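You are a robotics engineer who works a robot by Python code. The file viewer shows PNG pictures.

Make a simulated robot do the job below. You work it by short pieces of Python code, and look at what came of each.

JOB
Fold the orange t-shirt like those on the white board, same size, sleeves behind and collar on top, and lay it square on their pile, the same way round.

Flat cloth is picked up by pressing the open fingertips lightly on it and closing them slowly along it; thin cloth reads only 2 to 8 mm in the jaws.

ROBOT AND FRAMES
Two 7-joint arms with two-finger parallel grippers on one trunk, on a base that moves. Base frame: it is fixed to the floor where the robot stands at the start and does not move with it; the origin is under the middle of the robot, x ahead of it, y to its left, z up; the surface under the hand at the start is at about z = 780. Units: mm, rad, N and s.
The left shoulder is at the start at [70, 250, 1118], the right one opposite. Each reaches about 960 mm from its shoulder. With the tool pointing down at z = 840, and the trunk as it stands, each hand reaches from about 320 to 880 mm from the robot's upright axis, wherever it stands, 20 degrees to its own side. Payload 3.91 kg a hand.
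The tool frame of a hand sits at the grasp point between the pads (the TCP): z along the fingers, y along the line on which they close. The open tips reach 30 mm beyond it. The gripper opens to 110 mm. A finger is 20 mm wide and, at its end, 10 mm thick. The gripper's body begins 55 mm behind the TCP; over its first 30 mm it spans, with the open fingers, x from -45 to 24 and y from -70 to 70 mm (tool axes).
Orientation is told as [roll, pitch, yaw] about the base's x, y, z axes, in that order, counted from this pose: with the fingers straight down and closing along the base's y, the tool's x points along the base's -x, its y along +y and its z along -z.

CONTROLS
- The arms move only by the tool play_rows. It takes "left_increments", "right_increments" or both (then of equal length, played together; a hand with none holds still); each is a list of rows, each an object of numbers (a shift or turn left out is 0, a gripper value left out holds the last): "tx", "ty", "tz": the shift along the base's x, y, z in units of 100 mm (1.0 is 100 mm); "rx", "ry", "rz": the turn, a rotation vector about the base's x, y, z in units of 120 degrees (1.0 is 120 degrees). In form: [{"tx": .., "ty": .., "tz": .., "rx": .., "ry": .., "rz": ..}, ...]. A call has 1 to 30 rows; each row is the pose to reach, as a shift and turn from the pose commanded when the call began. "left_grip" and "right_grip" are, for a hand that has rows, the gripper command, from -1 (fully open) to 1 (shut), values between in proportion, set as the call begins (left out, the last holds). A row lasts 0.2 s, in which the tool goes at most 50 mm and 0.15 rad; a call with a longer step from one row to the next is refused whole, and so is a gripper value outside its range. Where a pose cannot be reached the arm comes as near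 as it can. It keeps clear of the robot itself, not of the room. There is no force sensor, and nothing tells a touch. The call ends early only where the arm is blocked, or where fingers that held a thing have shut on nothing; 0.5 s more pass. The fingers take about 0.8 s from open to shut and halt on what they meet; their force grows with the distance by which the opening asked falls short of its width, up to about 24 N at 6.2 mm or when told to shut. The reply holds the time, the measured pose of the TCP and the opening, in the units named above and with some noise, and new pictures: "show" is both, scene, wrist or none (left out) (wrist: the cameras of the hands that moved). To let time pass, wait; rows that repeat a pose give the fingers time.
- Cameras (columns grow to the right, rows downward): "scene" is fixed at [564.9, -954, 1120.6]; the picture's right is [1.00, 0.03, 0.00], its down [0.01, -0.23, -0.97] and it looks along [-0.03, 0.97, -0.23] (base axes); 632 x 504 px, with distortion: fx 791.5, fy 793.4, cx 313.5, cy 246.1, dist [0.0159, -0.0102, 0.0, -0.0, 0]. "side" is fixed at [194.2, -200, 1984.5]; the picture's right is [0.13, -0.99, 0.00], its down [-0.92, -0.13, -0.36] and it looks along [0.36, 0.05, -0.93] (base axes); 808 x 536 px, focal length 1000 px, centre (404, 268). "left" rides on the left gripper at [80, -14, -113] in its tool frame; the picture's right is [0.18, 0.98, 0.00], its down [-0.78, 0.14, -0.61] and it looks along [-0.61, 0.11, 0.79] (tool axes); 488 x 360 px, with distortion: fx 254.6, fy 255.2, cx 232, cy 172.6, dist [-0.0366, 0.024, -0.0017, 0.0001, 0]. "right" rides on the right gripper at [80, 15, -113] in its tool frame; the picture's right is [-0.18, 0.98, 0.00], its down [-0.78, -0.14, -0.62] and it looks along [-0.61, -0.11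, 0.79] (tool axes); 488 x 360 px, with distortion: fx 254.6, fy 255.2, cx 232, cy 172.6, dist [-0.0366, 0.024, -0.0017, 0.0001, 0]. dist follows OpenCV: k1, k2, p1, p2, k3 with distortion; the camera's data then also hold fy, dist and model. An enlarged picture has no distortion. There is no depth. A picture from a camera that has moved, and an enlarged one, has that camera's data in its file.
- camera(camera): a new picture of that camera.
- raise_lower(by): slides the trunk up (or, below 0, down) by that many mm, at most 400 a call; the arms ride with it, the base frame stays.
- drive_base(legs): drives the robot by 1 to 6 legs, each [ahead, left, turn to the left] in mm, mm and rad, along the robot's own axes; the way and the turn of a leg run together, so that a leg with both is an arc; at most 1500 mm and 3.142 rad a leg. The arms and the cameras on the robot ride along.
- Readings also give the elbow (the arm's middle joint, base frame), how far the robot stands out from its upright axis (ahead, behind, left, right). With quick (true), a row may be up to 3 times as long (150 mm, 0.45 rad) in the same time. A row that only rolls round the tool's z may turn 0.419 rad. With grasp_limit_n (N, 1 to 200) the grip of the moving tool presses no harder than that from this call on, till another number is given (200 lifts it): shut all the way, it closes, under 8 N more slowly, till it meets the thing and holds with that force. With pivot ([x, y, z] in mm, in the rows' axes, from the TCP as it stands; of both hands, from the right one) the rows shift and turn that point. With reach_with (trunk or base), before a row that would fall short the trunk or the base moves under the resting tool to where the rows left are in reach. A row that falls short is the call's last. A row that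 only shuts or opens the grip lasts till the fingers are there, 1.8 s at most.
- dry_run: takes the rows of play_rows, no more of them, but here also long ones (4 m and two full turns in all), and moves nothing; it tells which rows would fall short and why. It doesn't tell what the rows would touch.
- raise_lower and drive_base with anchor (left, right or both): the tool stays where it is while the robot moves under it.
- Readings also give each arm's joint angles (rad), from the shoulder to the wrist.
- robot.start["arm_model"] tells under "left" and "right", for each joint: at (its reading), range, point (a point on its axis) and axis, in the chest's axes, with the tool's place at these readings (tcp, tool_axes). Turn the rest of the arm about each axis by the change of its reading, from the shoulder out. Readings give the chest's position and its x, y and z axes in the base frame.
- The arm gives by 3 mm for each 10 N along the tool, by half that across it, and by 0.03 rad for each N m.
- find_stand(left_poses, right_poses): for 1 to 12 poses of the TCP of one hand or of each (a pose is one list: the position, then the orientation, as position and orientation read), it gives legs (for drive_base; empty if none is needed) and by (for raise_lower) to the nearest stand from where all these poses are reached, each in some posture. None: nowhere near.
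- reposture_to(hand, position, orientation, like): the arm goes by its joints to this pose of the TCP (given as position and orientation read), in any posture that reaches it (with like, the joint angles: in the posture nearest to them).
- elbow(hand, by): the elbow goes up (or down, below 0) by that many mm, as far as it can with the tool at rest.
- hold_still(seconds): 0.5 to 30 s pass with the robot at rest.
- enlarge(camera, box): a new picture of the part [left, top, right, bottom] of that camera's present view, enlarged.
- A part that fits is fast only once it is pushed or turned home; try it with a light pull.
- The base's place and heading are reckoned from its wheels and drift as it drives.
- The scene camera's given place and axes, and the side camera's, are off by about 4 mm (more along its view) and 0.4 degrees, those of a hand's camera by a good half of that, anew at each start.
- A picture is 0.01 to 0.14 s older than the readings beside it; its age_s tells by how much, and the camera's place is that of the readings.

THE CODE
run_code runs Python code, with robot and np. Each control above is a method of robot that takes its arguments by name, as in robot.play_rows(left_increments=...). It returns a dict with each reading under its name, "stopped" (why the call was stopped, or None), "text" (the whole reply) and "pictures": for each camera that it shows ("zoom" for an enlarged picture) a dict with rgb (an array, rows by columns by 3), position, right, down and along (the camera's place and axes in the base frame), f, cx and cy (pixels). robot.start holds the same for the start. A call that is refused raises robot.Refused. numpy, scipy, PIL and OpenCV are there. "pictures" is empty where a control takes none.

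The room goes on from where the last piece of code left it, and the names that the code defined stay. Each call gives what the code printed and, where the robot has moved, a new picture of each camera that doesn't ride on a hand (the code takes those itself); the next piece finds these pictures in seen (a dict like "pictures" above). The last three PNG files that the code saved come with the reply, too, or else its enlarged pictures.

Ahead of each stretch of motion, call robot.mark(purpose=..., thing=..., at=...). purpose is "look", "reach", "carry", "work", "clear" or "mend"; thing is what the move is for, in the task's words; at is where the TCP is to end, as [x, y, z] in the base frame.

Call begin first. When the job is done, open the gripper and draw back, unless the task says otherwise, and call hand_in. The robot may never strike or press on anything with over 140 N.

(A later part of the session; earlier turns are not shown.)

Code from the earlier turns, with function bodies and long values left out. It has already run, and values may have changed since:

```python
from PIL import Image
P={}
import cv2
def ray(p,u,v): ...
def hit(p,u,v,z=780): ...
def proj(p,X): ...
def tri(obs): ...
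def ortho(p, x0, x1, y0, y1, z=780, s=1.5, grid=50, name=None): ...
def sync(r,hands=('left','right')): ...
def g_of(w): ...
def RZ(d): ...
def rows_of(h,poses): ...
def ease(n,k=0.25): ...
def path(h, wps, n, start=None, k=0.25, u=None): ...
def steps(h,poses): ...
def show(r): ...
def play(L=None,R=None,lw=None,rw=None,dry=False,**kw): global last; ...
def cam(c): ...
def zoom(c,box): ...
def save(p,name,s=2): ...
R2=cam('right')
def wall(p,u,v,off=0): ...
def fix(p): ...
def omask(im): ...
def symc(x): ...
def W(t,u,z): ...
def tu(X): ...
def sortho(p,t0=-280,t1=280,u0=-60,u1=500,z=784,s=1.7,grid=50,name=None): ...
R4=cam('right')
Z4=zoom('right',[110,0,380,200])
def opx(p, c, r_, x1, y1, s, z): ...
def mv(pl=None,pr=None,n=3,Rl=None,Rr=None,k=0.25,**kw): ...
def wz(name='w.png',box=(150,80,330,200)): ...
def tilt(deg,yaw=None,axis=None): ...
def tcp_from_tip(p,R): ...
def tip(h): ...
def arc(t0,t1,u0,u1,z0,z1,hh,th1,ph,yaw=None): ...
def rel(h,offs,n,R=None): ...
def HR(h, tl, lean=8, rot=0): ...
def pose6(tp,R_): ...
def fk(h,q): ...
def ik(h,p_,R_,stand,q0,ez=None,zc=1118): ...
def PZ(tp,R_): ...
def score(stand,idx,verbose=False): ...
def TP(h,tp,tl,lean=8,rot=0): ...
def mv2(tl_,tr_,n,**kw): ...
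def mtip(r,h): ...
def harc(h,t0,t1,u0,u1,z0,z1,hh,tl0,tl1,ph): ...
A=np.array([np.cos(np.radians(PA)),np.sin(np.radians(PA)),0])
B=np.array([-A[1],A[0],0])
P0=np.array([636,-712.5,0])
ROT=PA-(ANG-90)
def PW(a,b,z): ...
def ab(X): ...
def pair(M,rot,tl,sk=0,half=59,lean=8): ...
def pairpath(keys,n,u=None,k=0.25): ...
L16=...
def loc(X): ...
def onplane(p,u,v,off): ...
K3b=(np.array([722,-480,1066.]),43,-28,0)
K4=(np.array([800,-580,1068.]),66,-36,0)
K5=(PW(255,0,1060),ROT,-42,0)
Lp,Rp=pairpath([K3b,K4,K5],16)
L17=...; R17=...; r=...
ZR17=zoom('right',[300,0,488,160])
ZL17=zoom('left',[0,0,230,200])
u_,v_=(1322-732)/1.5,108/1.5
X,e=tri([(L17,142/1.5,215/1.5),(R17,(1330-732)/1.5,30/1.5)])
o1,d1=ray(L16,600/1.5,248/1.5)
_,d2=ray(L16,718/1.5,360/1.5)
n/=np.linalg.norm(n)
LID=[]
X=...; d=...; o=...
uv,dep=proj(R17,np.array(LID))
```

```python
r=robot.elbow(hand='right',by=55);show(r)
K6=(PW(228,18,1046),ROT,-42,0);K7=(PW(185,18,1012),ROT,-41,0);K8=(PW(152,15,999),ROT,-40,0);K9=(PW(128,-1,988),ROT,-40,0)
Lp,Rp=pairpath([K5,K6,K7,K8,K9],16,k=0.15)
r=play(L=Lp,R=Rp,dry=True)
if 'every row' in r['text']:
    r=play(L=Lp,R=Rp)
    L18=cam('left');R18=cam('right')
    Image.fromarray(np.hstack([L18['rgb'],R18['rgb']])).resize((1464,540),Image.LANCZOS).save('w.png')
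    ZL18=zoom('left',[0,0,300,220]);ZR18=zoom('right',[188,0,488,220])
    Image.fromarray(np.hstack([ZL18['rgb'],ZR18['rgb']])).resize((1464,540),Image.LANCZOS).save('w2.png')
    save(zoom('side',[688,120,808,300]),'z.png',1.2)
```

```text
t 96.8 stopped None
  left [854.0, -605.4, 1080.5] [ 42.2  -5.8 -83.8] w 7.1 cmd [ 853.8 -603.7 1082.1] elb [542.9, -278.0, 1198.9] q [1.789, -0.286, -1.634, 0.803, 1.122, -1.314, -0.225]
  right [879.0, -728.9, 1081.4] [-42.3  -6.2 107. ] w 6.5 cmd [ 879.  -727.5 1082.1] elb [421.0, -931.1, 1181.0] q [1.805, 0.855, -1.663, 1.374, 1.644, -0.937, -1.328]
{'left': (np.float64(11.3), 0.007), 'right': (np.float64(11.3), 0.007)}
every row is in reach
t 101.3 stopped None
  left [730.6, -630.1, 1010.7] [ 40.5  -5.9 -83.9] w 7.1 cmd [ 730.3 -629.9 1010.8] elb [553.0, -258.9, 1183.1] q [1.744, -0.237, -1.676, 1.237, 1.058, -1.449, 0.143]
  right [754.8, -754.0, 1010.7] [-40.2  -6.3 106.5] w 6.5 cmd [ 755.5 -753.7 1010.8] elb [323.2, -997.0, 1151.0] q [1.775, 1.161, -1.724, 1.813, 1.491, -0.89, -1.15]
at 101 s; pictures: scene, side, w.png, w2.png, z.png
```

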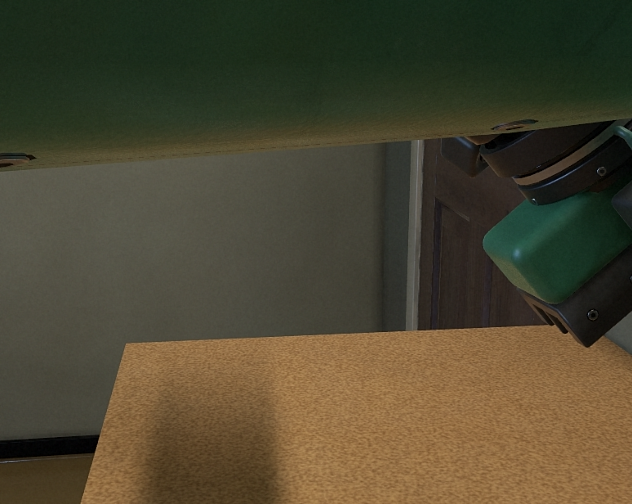

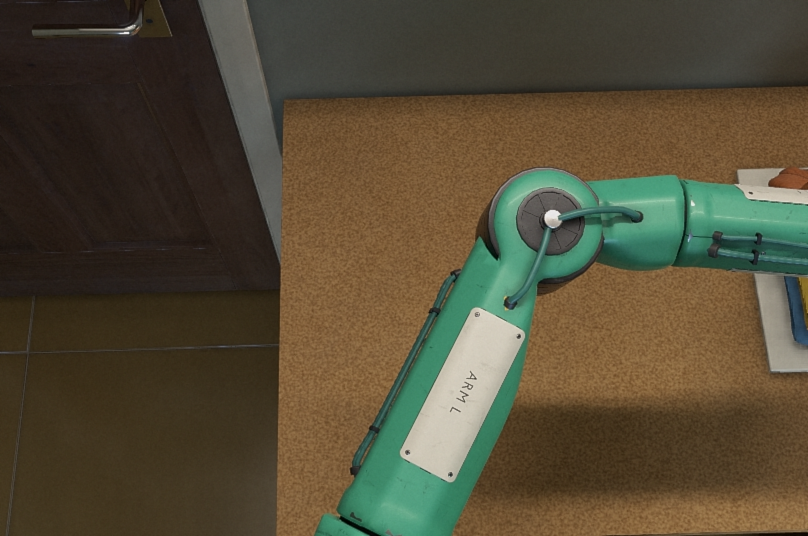

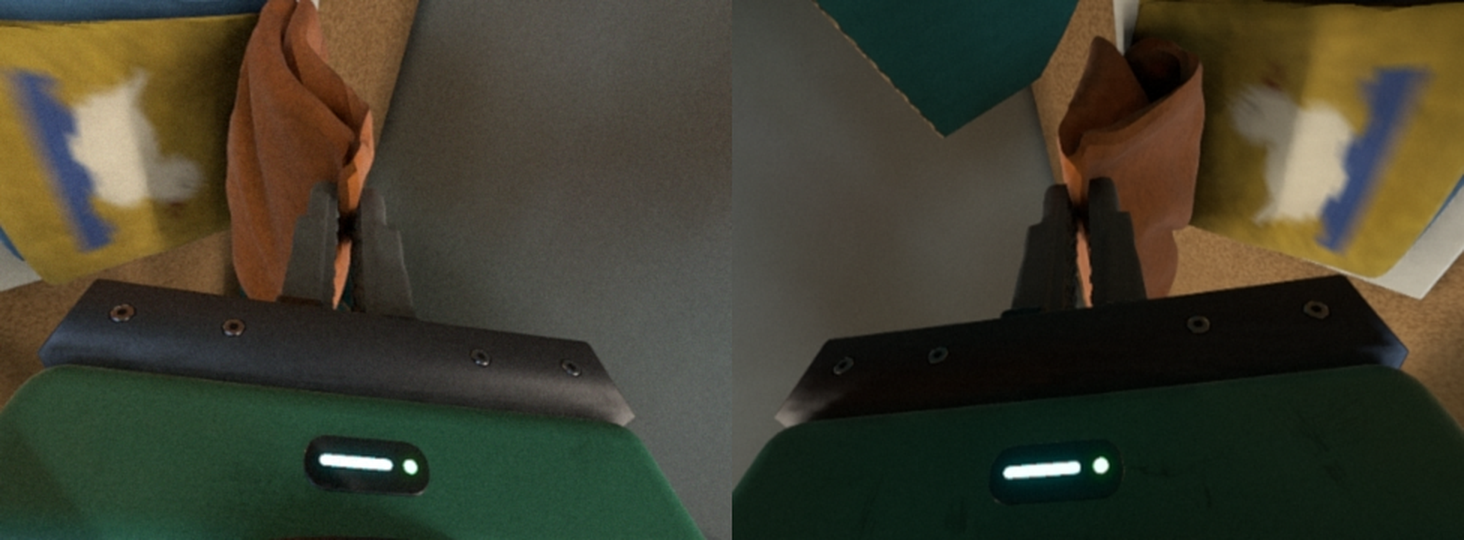

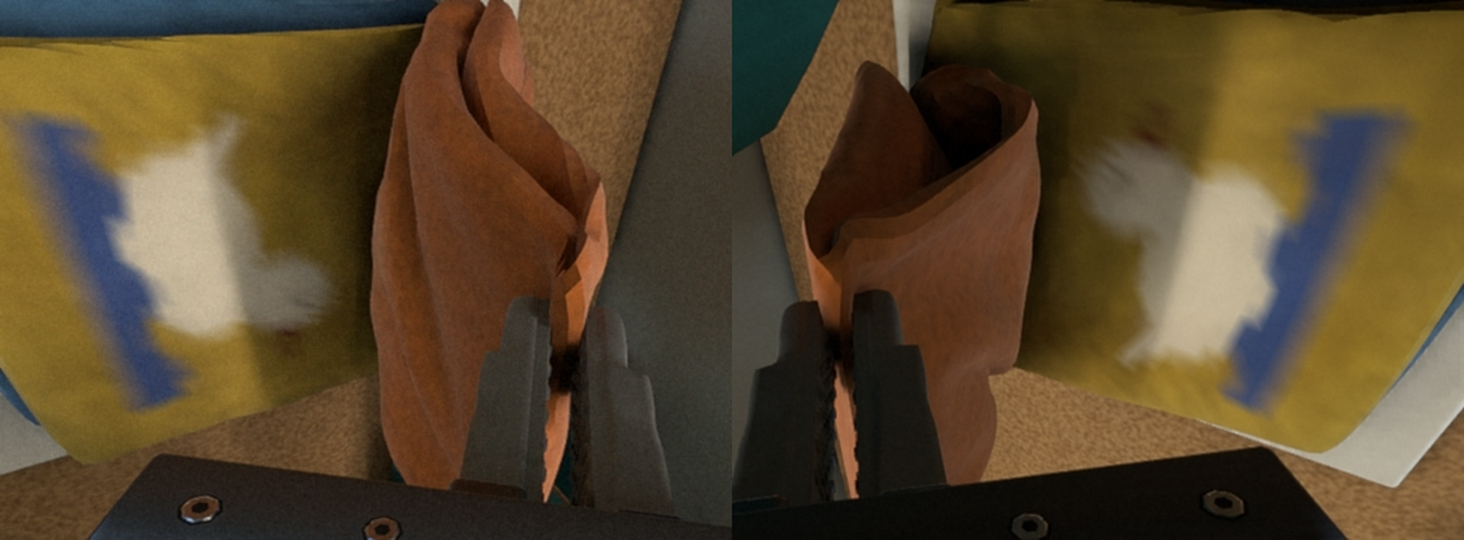

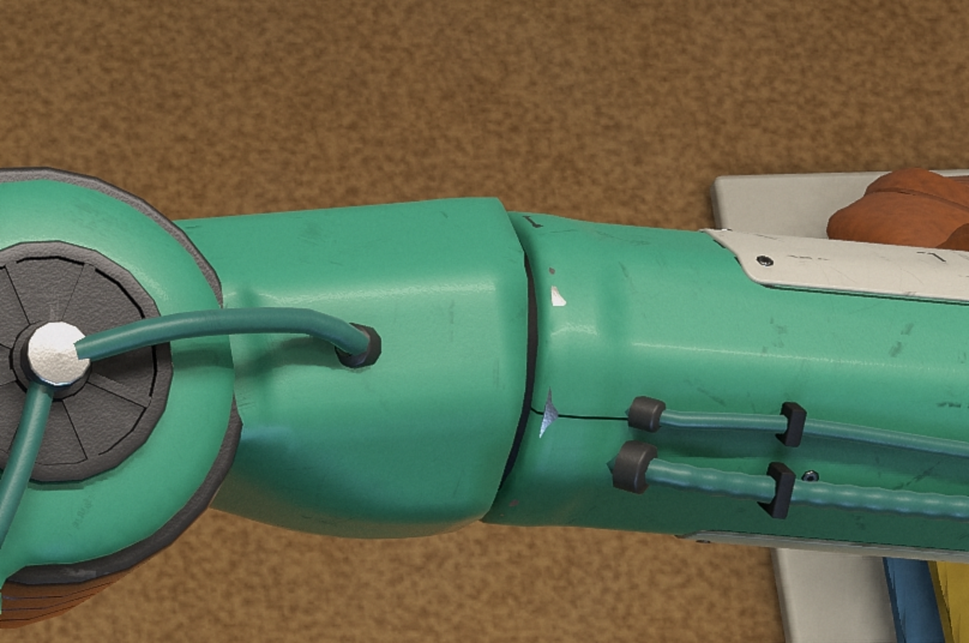

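```python
def portho(p,a0=-40,a1=280,b0=-130,b1=130,z=830,s=2.5,grid=20,name=None):
    Wd=int((b1-b0)*s);H=int((a1-a0)*s)
    bb,aa=np.meshgrid(b1-(np.arange(Wd)+.5)/s,a1-(np.arange(H)+.5)/s)
    X=P0+np.outer(aa.ravel(),A)+np.outer(bb.ravel(),B)+[0,0,z]
    uv,dep=proj(p,X);uv[dep<=1]=-100
    im=cv2.remap(np.ascontiguousarray(p['rgb']),uv[:,0].reshape(H,Wd).astype('f4'),uv[:,1].reshape(H,Wd).astype('f4'),cv2.INTER_CUBIC)
    im=(255*(im/255)**0.75).astype('u1')
    ov=im.copy()
    as_=range(int(np.ceil(a0/grid))*grid,int(a1)+1,grid);bs=range(int(np.ceil(b0/grid))*grid,int(b1)+1,grid)
    for t in as_:cv2.line(ov,(0,int((a1-t)*s)),(Wd,int((a1-t)*s)),(255,255,255),1)
    for u in bs:cv2.line(ov,(int((b1-u)*s),0),(int((b1-u)*s),H),(255,255,255),1)
    im=cv2.addWeighted(im,.82,ov,.18,0)
    for t in as_:cv2.putText(im,str(t),(2,int((a1-t)*s)-2),0,.4,(0,255,255),1)
    for u in bs:cv2.putText(im,str(u),(int((b1-u)*s)+2,12),0,.4,(0,255,255),1)
    if name:Image.fromarray(im).save(name)
    return im
Image.fromarray(np.hstack([portho(L18),portho(R18)])).save('o.png')
Image.fromarray(np.hstack([portho(Z4,z=824),portho(fix(seen['side']),z=840)])).save('o2.png')
for n,p,uv in [('H right',ZR18,((960-732)/1.5,65/1.5)),('C right',ZR18,((870-732)/1.5,62/1.5)),('H left',ZL18,(450/1.5,2/1.5)),('C left',ZL18,(497/1.5,1/1.5))]:
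    print(n,[ab(hit(p,*uv,z_)) for z_ in (835,850,870)])
print('wing corner',tri([(R18,(946-732)/1.5,136/1.5),(R2,420,60)]))
```

```text
H right [array([181.7, -70. , 835. ]), array([172.5, -75.5, 850. ]), array([160.2, -82.9, 870. ])]
C right [array([228.8, -69.5, 835. ]), array([216.6, -75.1, 850. ]), array([200.5, -82.4, 870. ])]
H left [array([185. ,  91.5, 835. ]), array([175.7,  95.5, 850. ]), array([163.2, 101. , 870. ])]
C left [array([207.3,  91.9, 835. ]), array([196.6,  95.9, 850. ]), array([182.3, 101.3, 870. ])]
wing corner (array([ 836. , -762.2, 1003.9]), [1.1577164836198868, 1.1577164836199516])
at 101 s; pictures: o.png, o2.png
```

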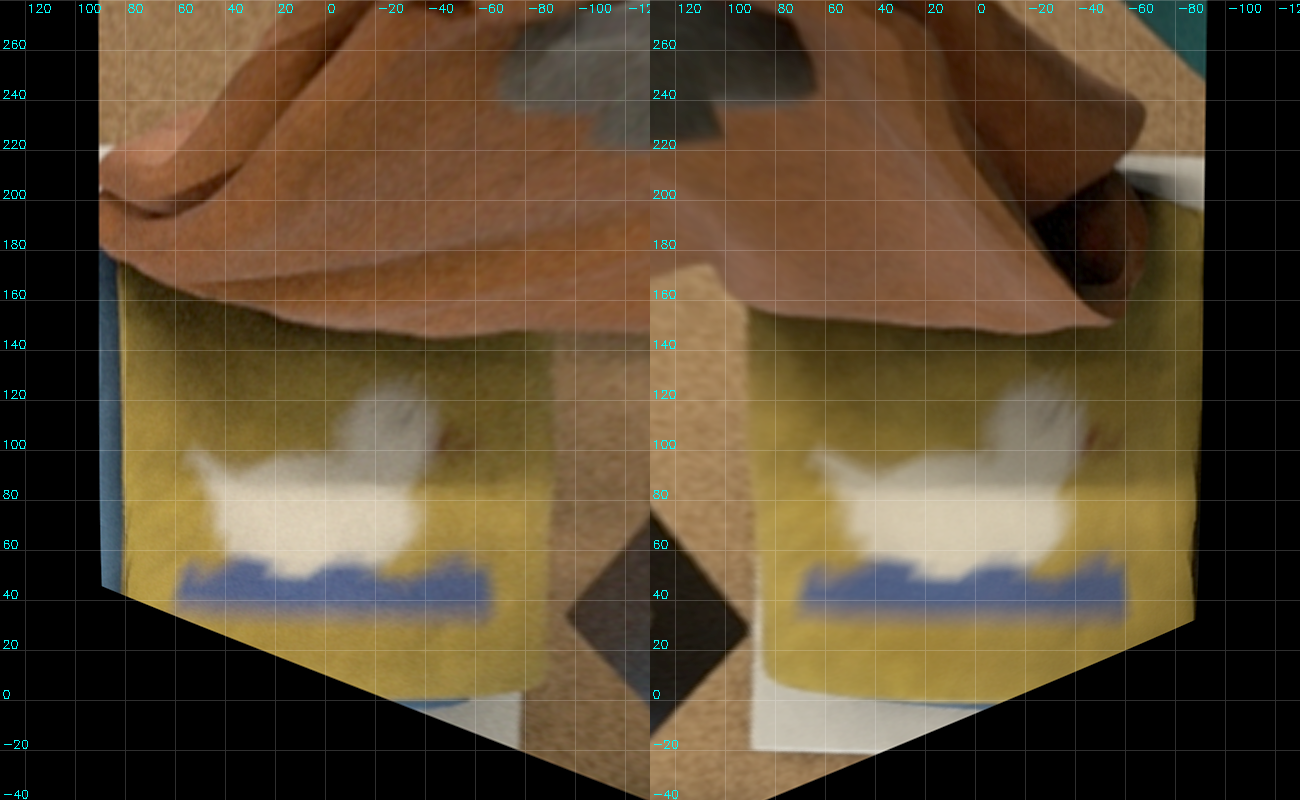

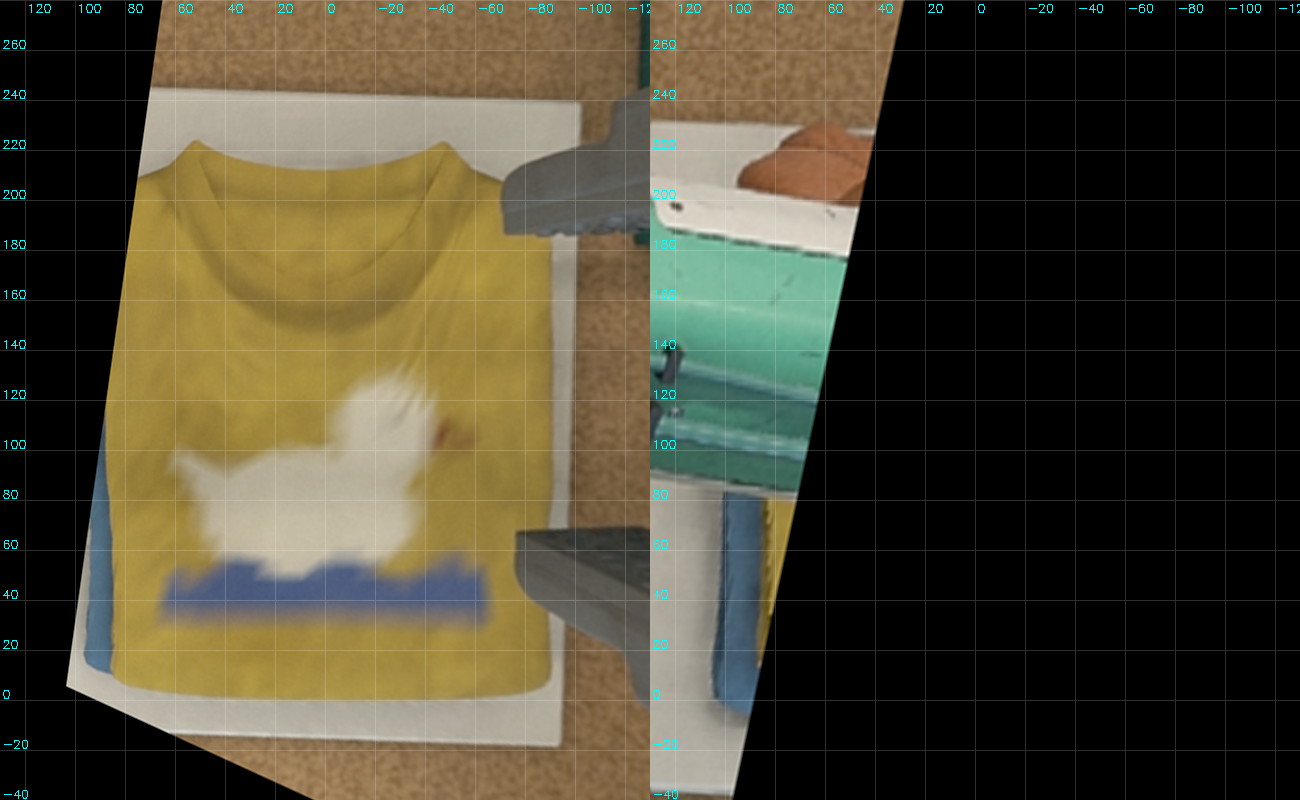

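```python
K10=(PW(103,-15,964),ROT,-40,0);K11=(PW(70,-8,928),ROT,-39,0);K12=(PW(37,-2,886),ROT,-38,0);K13=(PW(16,-1,852),ROT,-38,0)
Lp,Rp=pairpath([K9,K10,K11,K12,K13],15,k=0.2)
r=play(L=Lp,R=Rp,dry=True)
if 'every row' in r['text']:
    r=play(L=Lp,R=Rp)
    L19=cam('left');R19=cam('right')
    Image.fromarray(np.hstack([L19['rgb'],R19['rgb']])).resize((1464,540),Image.LANCZOS).save('w.png')
    Image.fromarray(np.hstack([portho(L19,z=840),portho(R19,z=840)])).save('o.png')
    save(zoom('side',[668,130,808,380]),'z.png',1.2)
```

```text
{'left': (np.float64(14.3), 0.006), 'right': (np.float64(14.3), 0.006)}
every row is in reach
t 104.9 stopped None
  left [621.2, -652.1, 875.2] [ 38.4  -6.4 -83.7] w 7.1 cmd [ 621.4 -652.   875.4] elb [547.0, -290.1, 1117.2] q [1.58, -0.321, -1.824, 1.412, 0.946, -1.475, 0.463]
  right [645.9, -776.2, 876.0] [-38.4  -6.2 106.4] w 6.5 cmd [ 646.6 -775.8  875.4] elb [236.9, -1025.0, 1113.9] q [1.585, 1.393, -1.847, 2.07, 1.21, -0.688, -1.035]
at 105 s; pictures: scene, side, w.png, o.png, z.png
```

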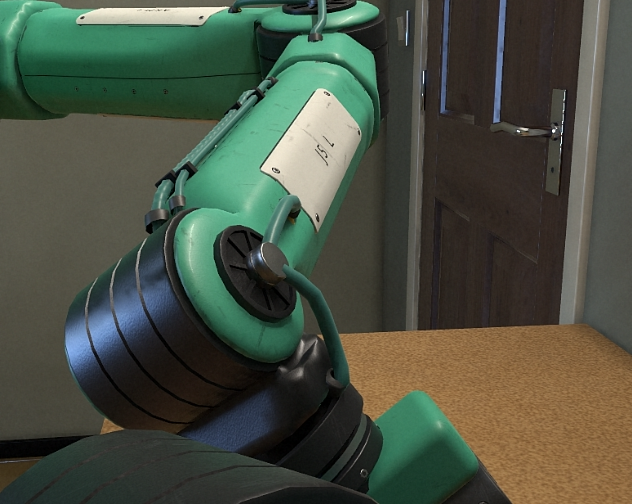

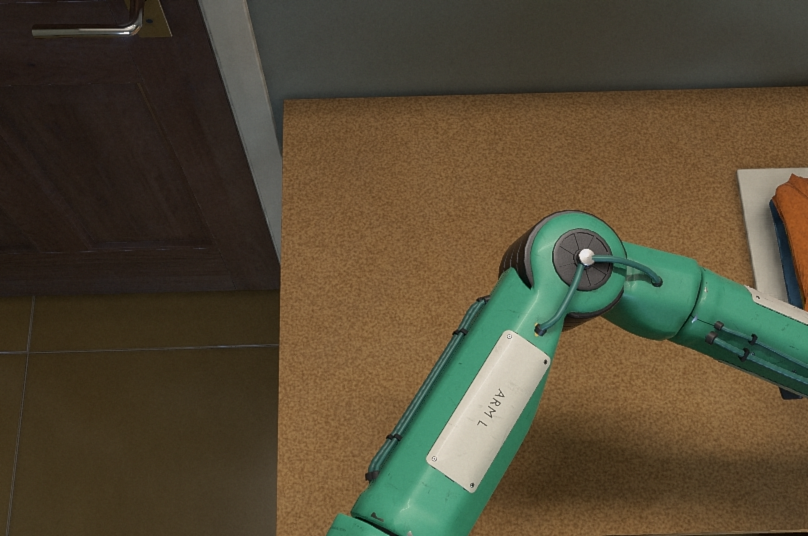

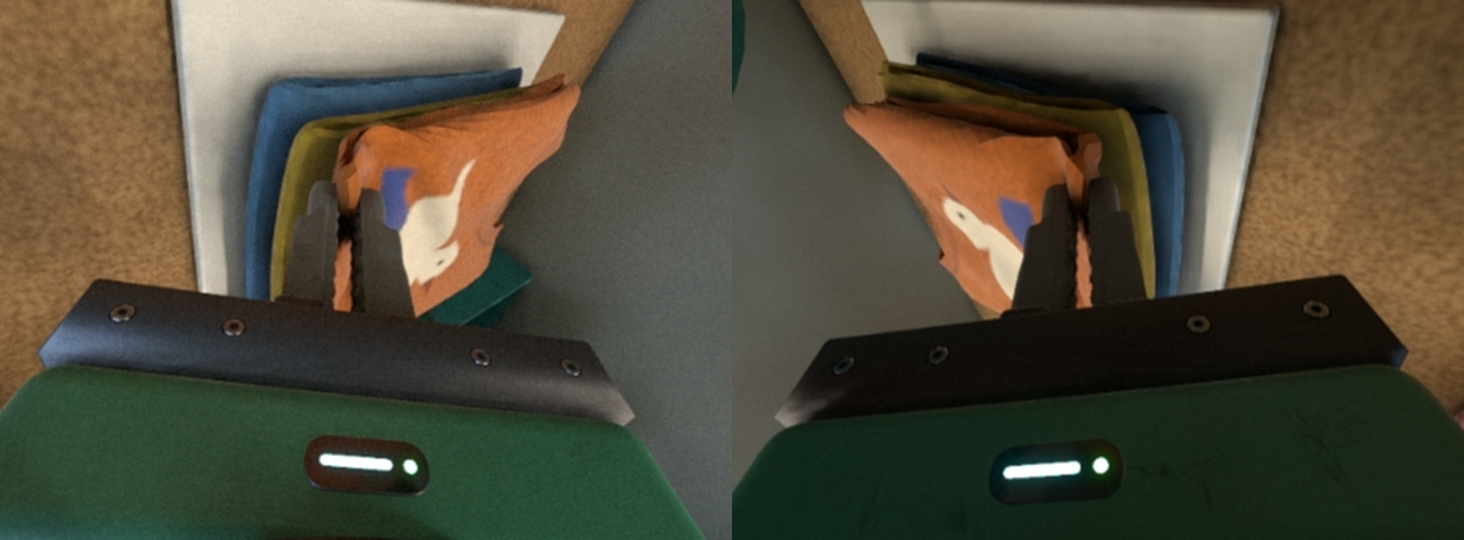

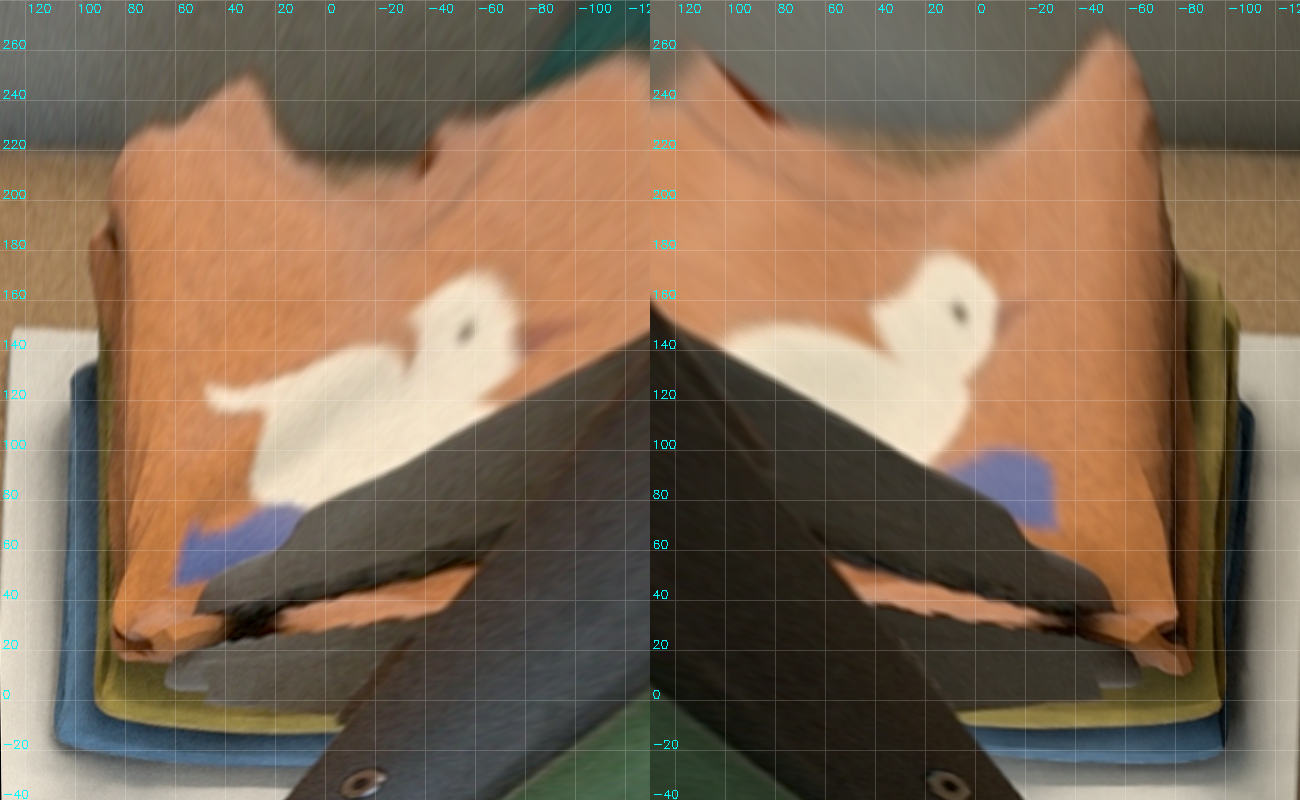

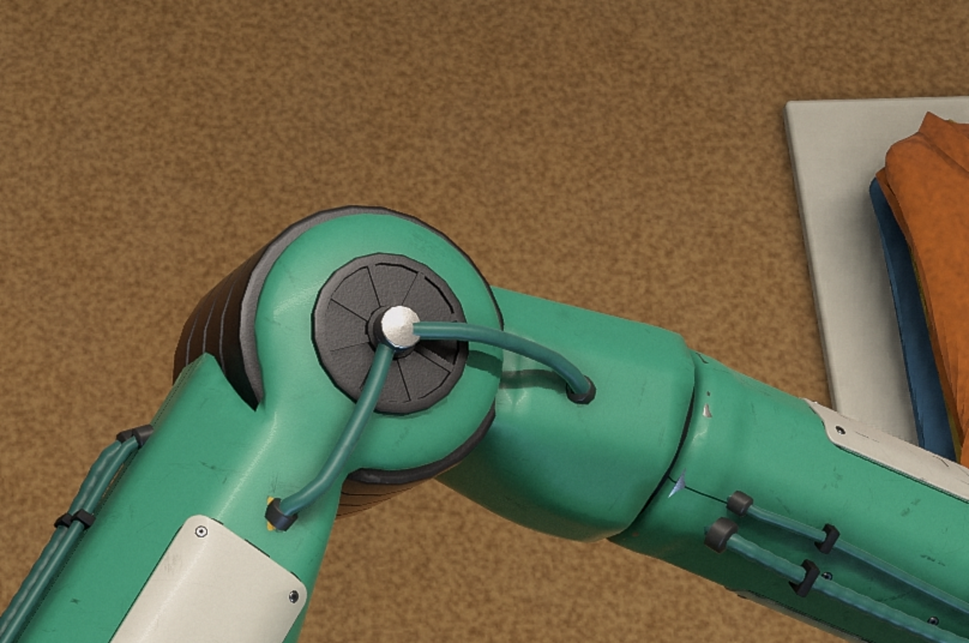

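```python
ZL19=zoom('left',[180,20,410,230]);ZR19=zoom('right',[60,20,290,230]);ZS19=fix(zoom('side',[728,150,808,260]))
save(ZL19,'a.png',2.4);save(ZR19,'b.png',2.4);save(ZS19,'z.png',1.2)
```

```text
at 105 s; pictures: a.png, b.png, z.png
```

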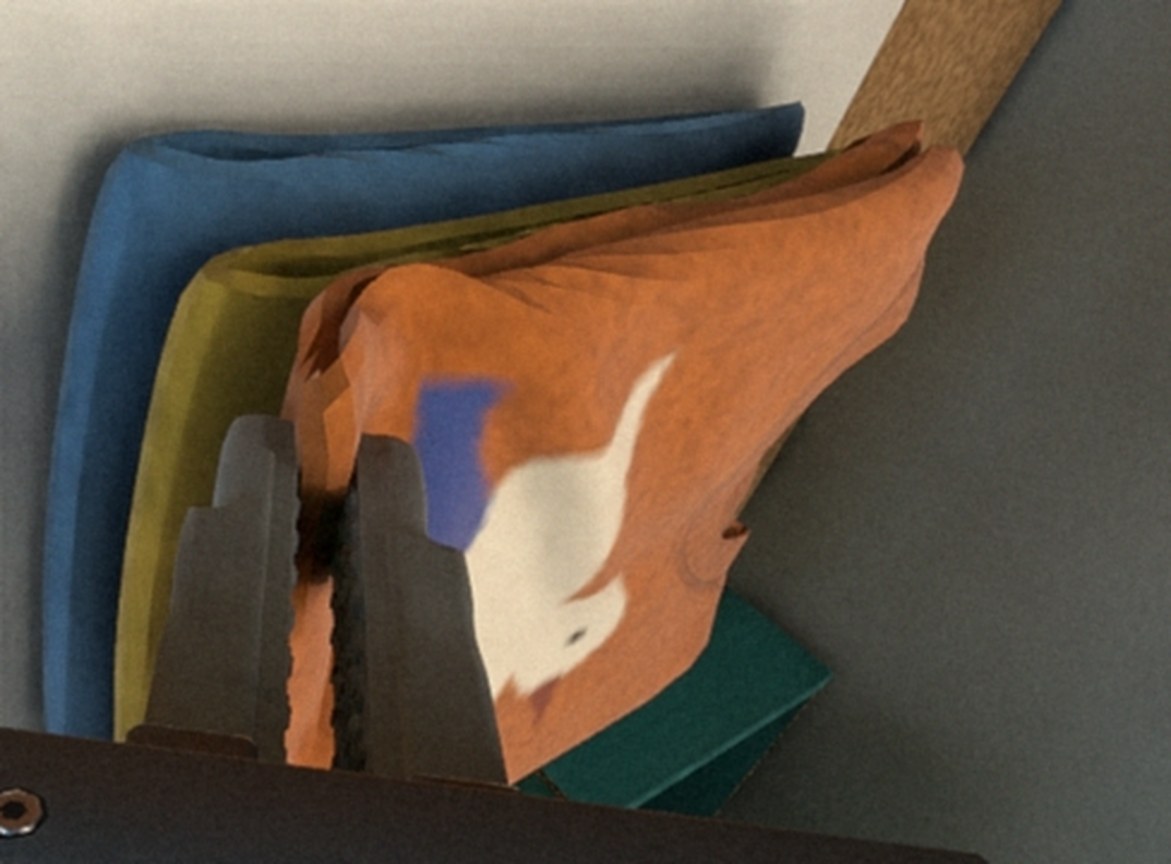

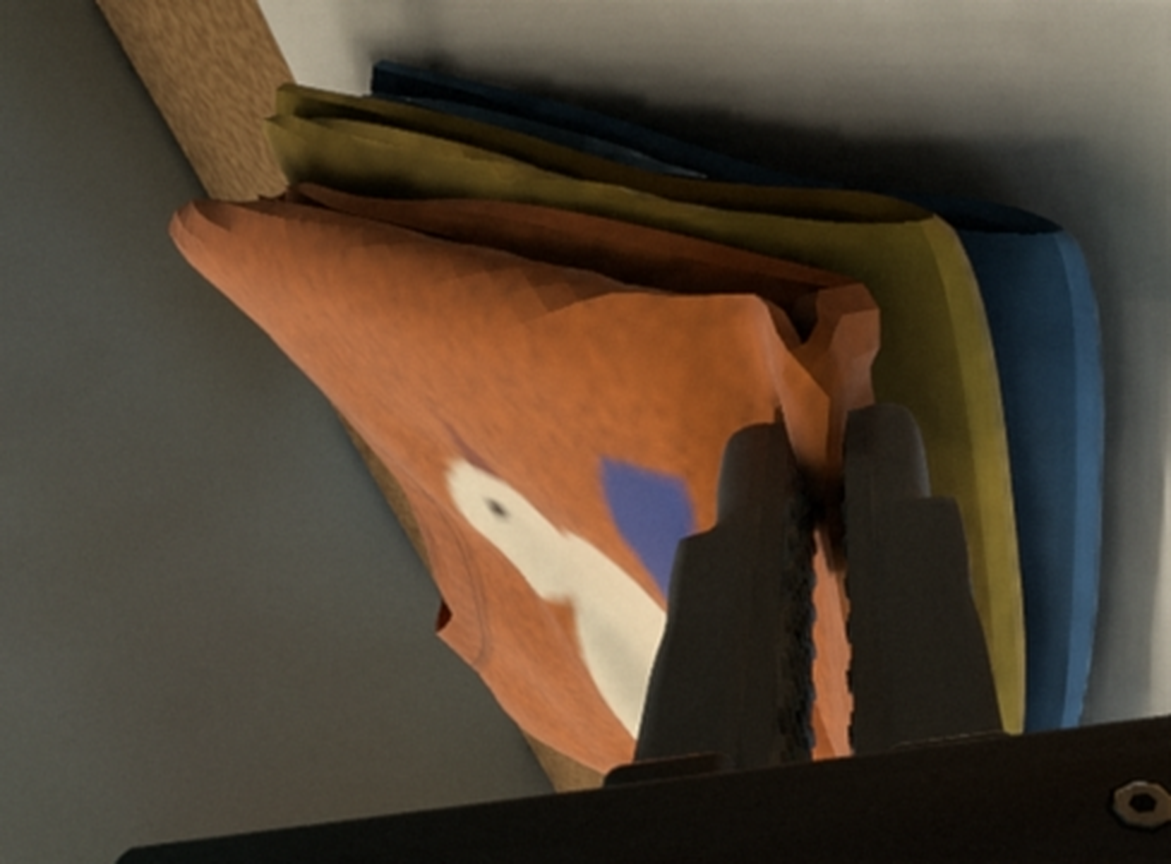

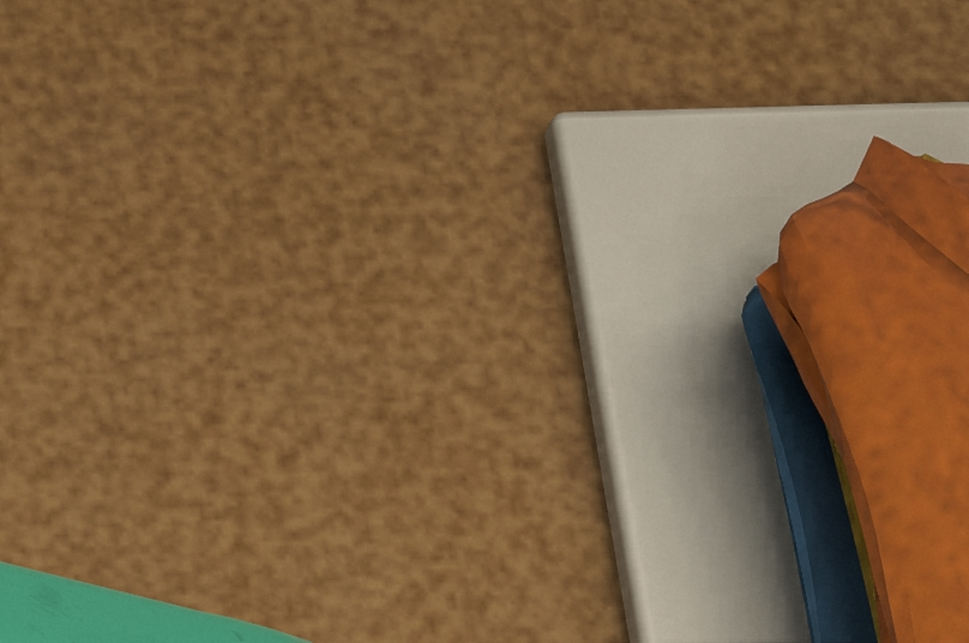

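```python
def t2(n,*obs):
    X,e=tri(obs);print(n,ab(X),np.round(e,1))
t2('eye',(ZL19,577/2.4,636/2.4),(ZR19,498/2.4,509/2.4))
t2('L collar tip',(ZR19,438/2.4,633/2.4),(ZS19,875/1.2,137/1.2))
t2('L shoulder',(ZL19,960/2.4,158/2.4),(ZS19,790/1.2,217/1.2))
t2('L hem corner',(ZL19,921/2.4,122/2.4),(ZS19,757/1.2,279/1.2))
t2('R shoulder',(ZR19,175/2.4,235/2.4),(ZL19,700/2.4,658/2.4))
t2('blue farL',(ZL19,801/2.4,103/2.4),(ZS19,757/1.2,287/1.2))
print('R collar tip',[ab(hit(ZL19,748/2.4,533/2.4,z_)) for z_ in (835,845,855)])
print('R hem',[ab(hit(ZR19,300/2.4,185/2.4,z_)) for z_ in (830,840)],'yellow R hem',[ab(hit(ZR19,282/2.4,85/2.4,z_)) for z_ in (810,820)])
print('fold corners L',[ab(hit(ZL19,345/2.4,272/2.4,z_)) for z_ in (840,850)],'R',[ab(hit(ZR19,865/2.4,286/2.4,z_)) for z_ in (840,850)])
print('yellow fold corners L',[ab(hit(ZL19,205/2.4,265/2.4,z_)) for z_ in (815,825)],'R',[ab(hit(ZR19,945/2.4,218/2.4,z_)) for z_ in (815,825)])
print('blue fold corners L',[ab(hit(ZL19,122/2.4,152/2.4,z_)) for z_ in (795,805)],'R',[ab(hit(ZR19,1070/2.4,232/2.4,z_)) for z_ in (795,805)])
```

```text
eye [112.5 -22.9 858.3] [0.8 0.8]
L collar tip [211.5  70.2 855.7] [1.8 1.8]
L shoulder [199.6  86.7 846.8] [0.1 0.1]
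L hem corner [189.2  92.7 838.4] [0.5 0.5]
R shoulder [199.9 -76.3 859.5] [0.3 0.3]
blue farL [202.9  79.7 803. ] [1.4 1.4]
R collar tip [array([246.9, -58.1, 835. ]), array([217.8, -38.6, 845. ]), array([188.7, -19.1, 855. ])]
R hem [array([190.4, -76. , 830. ]), array([167.5, -83.2, 840. ])] yellow R hem [array([216.4, -90.1, 810. ]), array([195. , -95.2, 820. ])]
fold corners L [array([ 22.8,  85.1, 840. ]), array([ 13.5,  92. , 850. ])] R [array([ 11.4, -86.3, 840. ]), array([  3.2, -93.1, 850. ])]
yellow fold corners L [array([ 15.3,  74.4, 815. ]), array([  8.3,  80.8, 825. ])] R [array([ 13.8, -84.1, 815. ]), array([  7. , -89.8, 825. ])]
blue fold corners L [array([ 10.8,  84.6, 795. ]), array([  5. ,  89.5, 805. ])] R [array([  2.7, -73.6, 795. ]), array([ -2.5, -79.2, 805. ])]
at 105 s; pictures: none, as the robot has not moved
```

```python
robot.mark(purpose='clear',thing='folded orange t-shirt on the pile',at=TP('left',PW(-10,120,1000),-5,0,ROT)[0].tolist())
r=mv2(*pair(PW(15,-1,853),ROT,-38),1,lw=26,rw=26)
Lp,Rp=pairpath([(PW(15,-1,853),ROT,-38,0),(PW(-14,-1,876),ROT,-37,0),(PW(-28,-1,905),ROT,-33,0)],5)
r=play(L=Lp,R=Rp)
w0=np.hstack([cam('left')['rgb'],cam('right')['rgb']])
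Lp=path('left',[TP('left',PW(-10,120,1000),-5,0,ROT)],7)
Rp=path('right',[TP('right',PW(-25,-70,965),-10,0,ROT)],7)
r=play(L=Lp,R=Rp,dry=True)
r=play(L=Lp,R=Rp,lw=70,rw=70)
L20=cam('left');R20=cam('right')
Image.fromarray(np.vstack([w0,np.hstack([L20['rgb'],R20['rgb']])])).resize((1464,1080),Image.LANCZOS).save('w.png')
Image.fromarray(np.hstack([portho(L20,z=848),portho(R20,z=848)])).save('o.png')
```

```text
t 105.8 stopped None
  left [619.9, -652.2, 876.2] [ 38.3  -6.3 -83.7] w 26.4 cmd [ 620.4 -652.2  876.4] elb [547.0, -290.1, 1117.2] q [1.581, -0.321, -1.822, 1.415, 0.948, -1.478, 0.463]
  right [645.6, -776.5, 876.3] [-38.3  -6.2 106.4] w 26.4 cmd [ 645.6 -776.   876.4] elb [236.1, -1025.0, 1114.0] q [1.585, 1.395, -1.847, 2.07, 1.215, -0.689, -1.038]
t 107.3 stopped None
  left [580.5, -660.5, 930.3] [ 33.2  -6.6 -83. ] w 26.4 cmd [ 580.3 -660.4  929.9] elb [544.9, -292.1, 1141.0] q [1.639, -0.326, -1.696, 1.475, 1.072, -1.566, 0.457]
  right [605.2, -784.5, 930.2] [-33.3  -6.8 105.8] w 26.4 cmd [ 605.5 -784.2  929.9] elb [198.0, -1031.2, 1120.0] q [1.712, 1.492, -1.799, 2.162, 1.4, -0.911, -1.127]
{'left': (np.float64(21.2), 0.09), 'right': (np.float64(11.8), 0.075)}
every row is in reach
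t 109.2 stopped None
  left [599.2, -597.7, 1030.1] [  4.8   0.  -78.6] w 69.8 cmd [ 599.7 -597.4 1029.9] elb [564.1, -233.1, 1158.0] q [1.667, -0.169, -1.4, 1.365, 1.546, -1.756, 0.197]
  right [620.1, -787.8, 994.2] [-10.    0.  101.3] w 69.8 cmd [ 620.4 -787.1  994.5] elb [286.1, -1010.1, 1156.8] q [1.876, 1.251, -1.747, 1.981, 1.616, -1.484, -1.079]
at 109 s; pictures: scene, side, w.png, o.png
```

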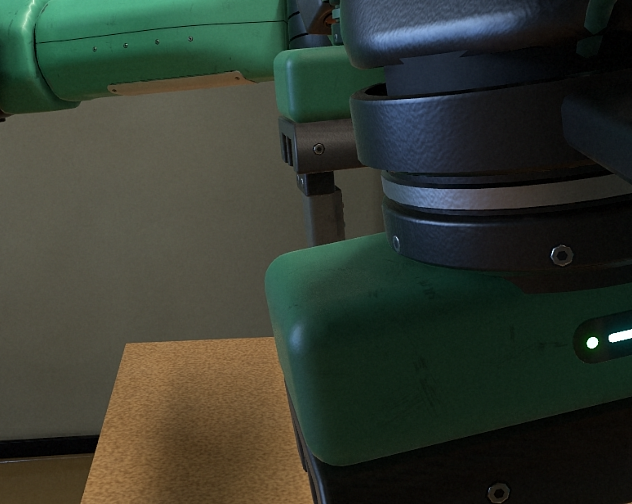

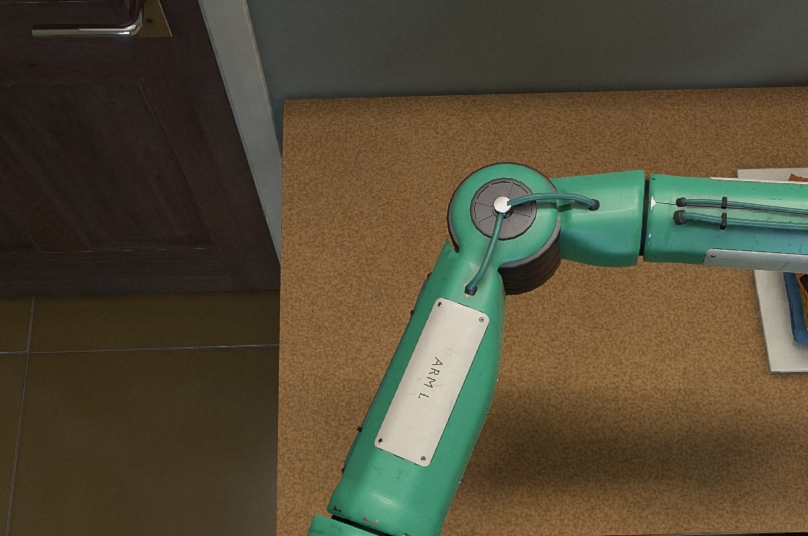

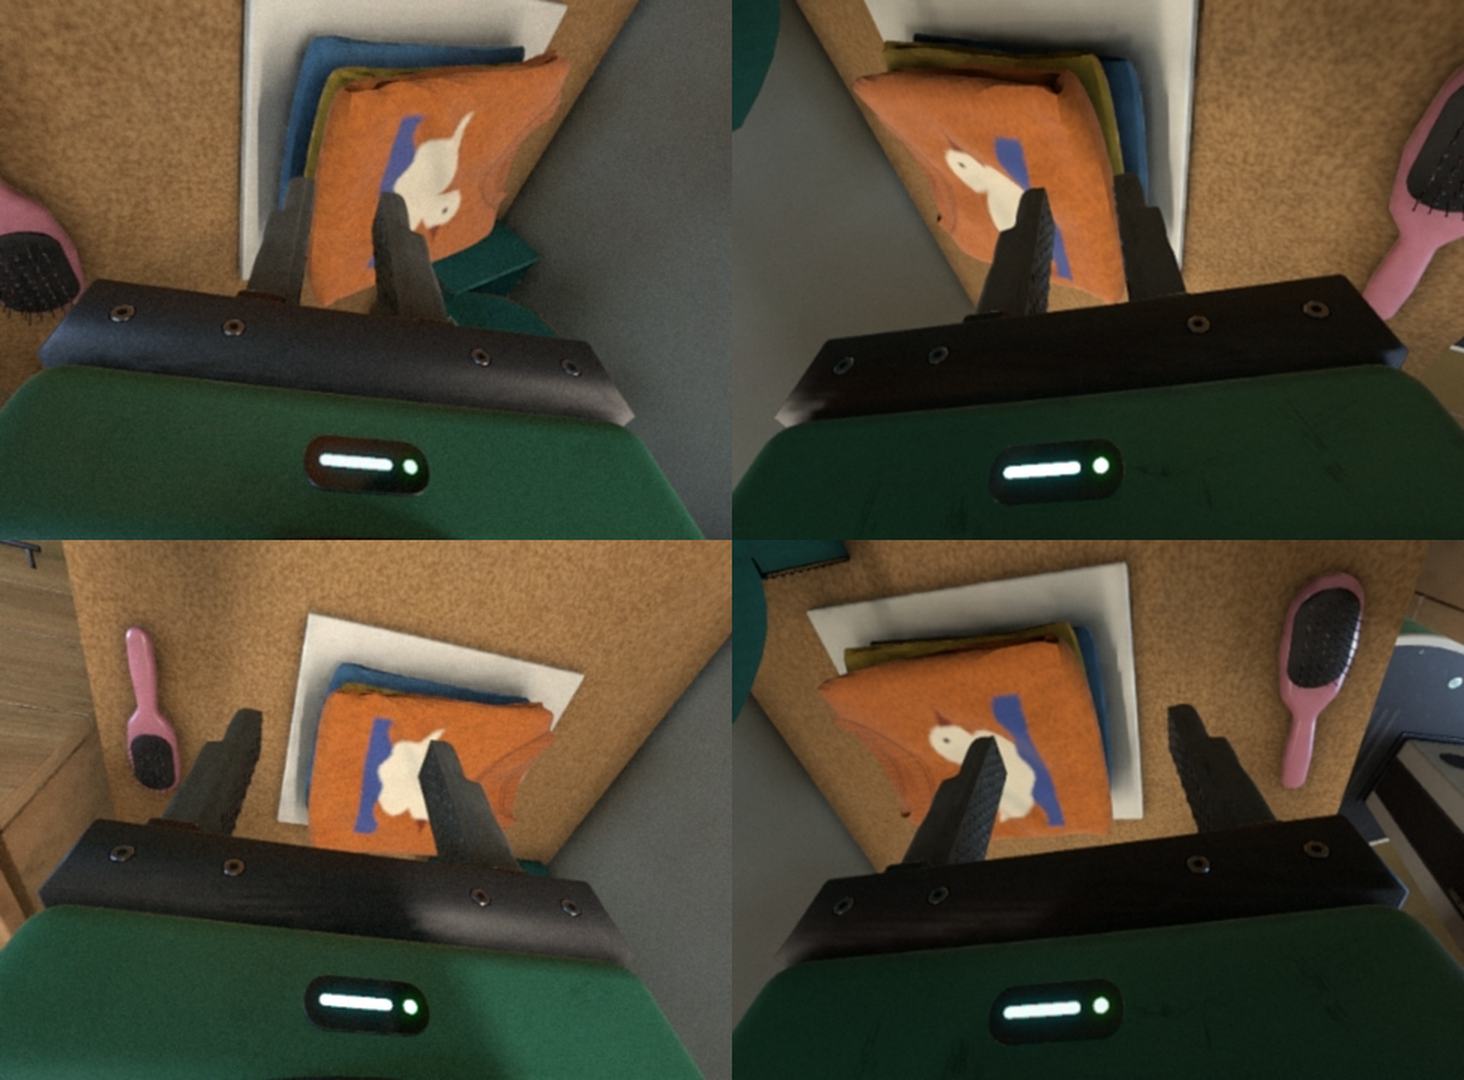

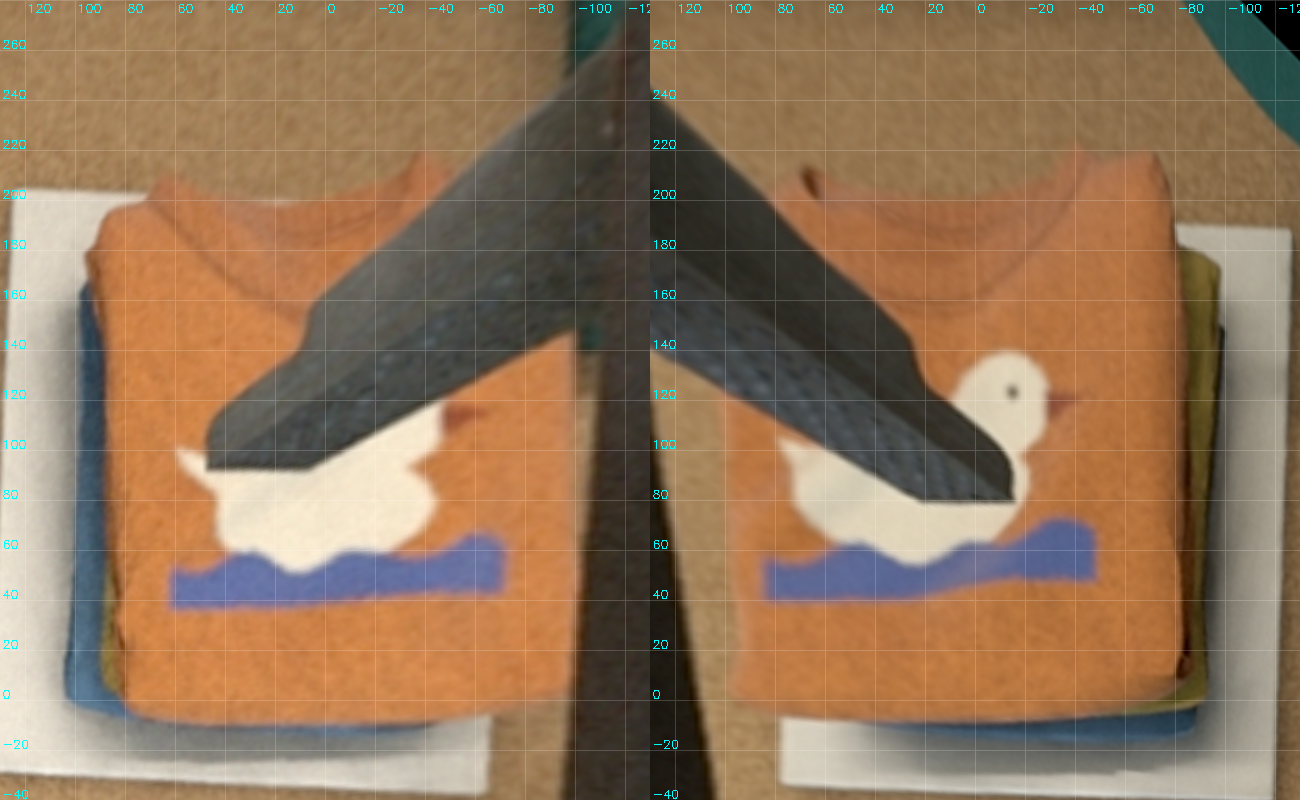

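```python
ZL20=zoom('left',[170,30,410,230]);ZR20=zoom('right',[30,0,310,220])
save(ZL20,'a.png',2.2);save(ZR20,'b.png',2.2)
print('brush handle end now',hit(L20,135/1.5,(630-540)/1.5,795),'before',hit(P['right'],158/2,97/2,795))
print('board nearL now',hit(L20,310/1.5,(614-540)/1.5,786),'farL',hit(L20,583/1.5,(675-540)/1.5,786))
print('box foot now',hit(R20,(762-732)/1.5,(575-540)/1.5,782))
for n,p,uv,z_ in [('fold L',L20,(335,695-540),845),('fold mid',L20,(311,800-540),845),('fold R',R20,(1072-732,640-540),845),('L tip',L20,(558,733-540),852),('R tip',R20,(838-732,720-540),848),('R shoulder',R20,(820-732,686-540),857)]:
    print(n,ab(hit(p,uv[0]/1.5,uv[1]/1.5,z_)))
```

```text
brush handle end now [ 454.3 -660.1  795. ] before [ 456.5 -659.   795. ]
board nearL now [ 587.6 -599.8  786. ] farL [ 863.2 -556.3  786. ]
box foot now [ 936.  -806.4  782. ]
fold L [  0.5  75.4 845. ]
fold mid [ -6.  -36.3 845. ]
fold R [ -0.1 -79.6 845. ]
L tip [207.1  71.6 852. ]
R tip [217.6 -43.  848. ]
R shoulder [204.7 -76.2 857. ]
at 109 s; pictures: a.png, b.png
```

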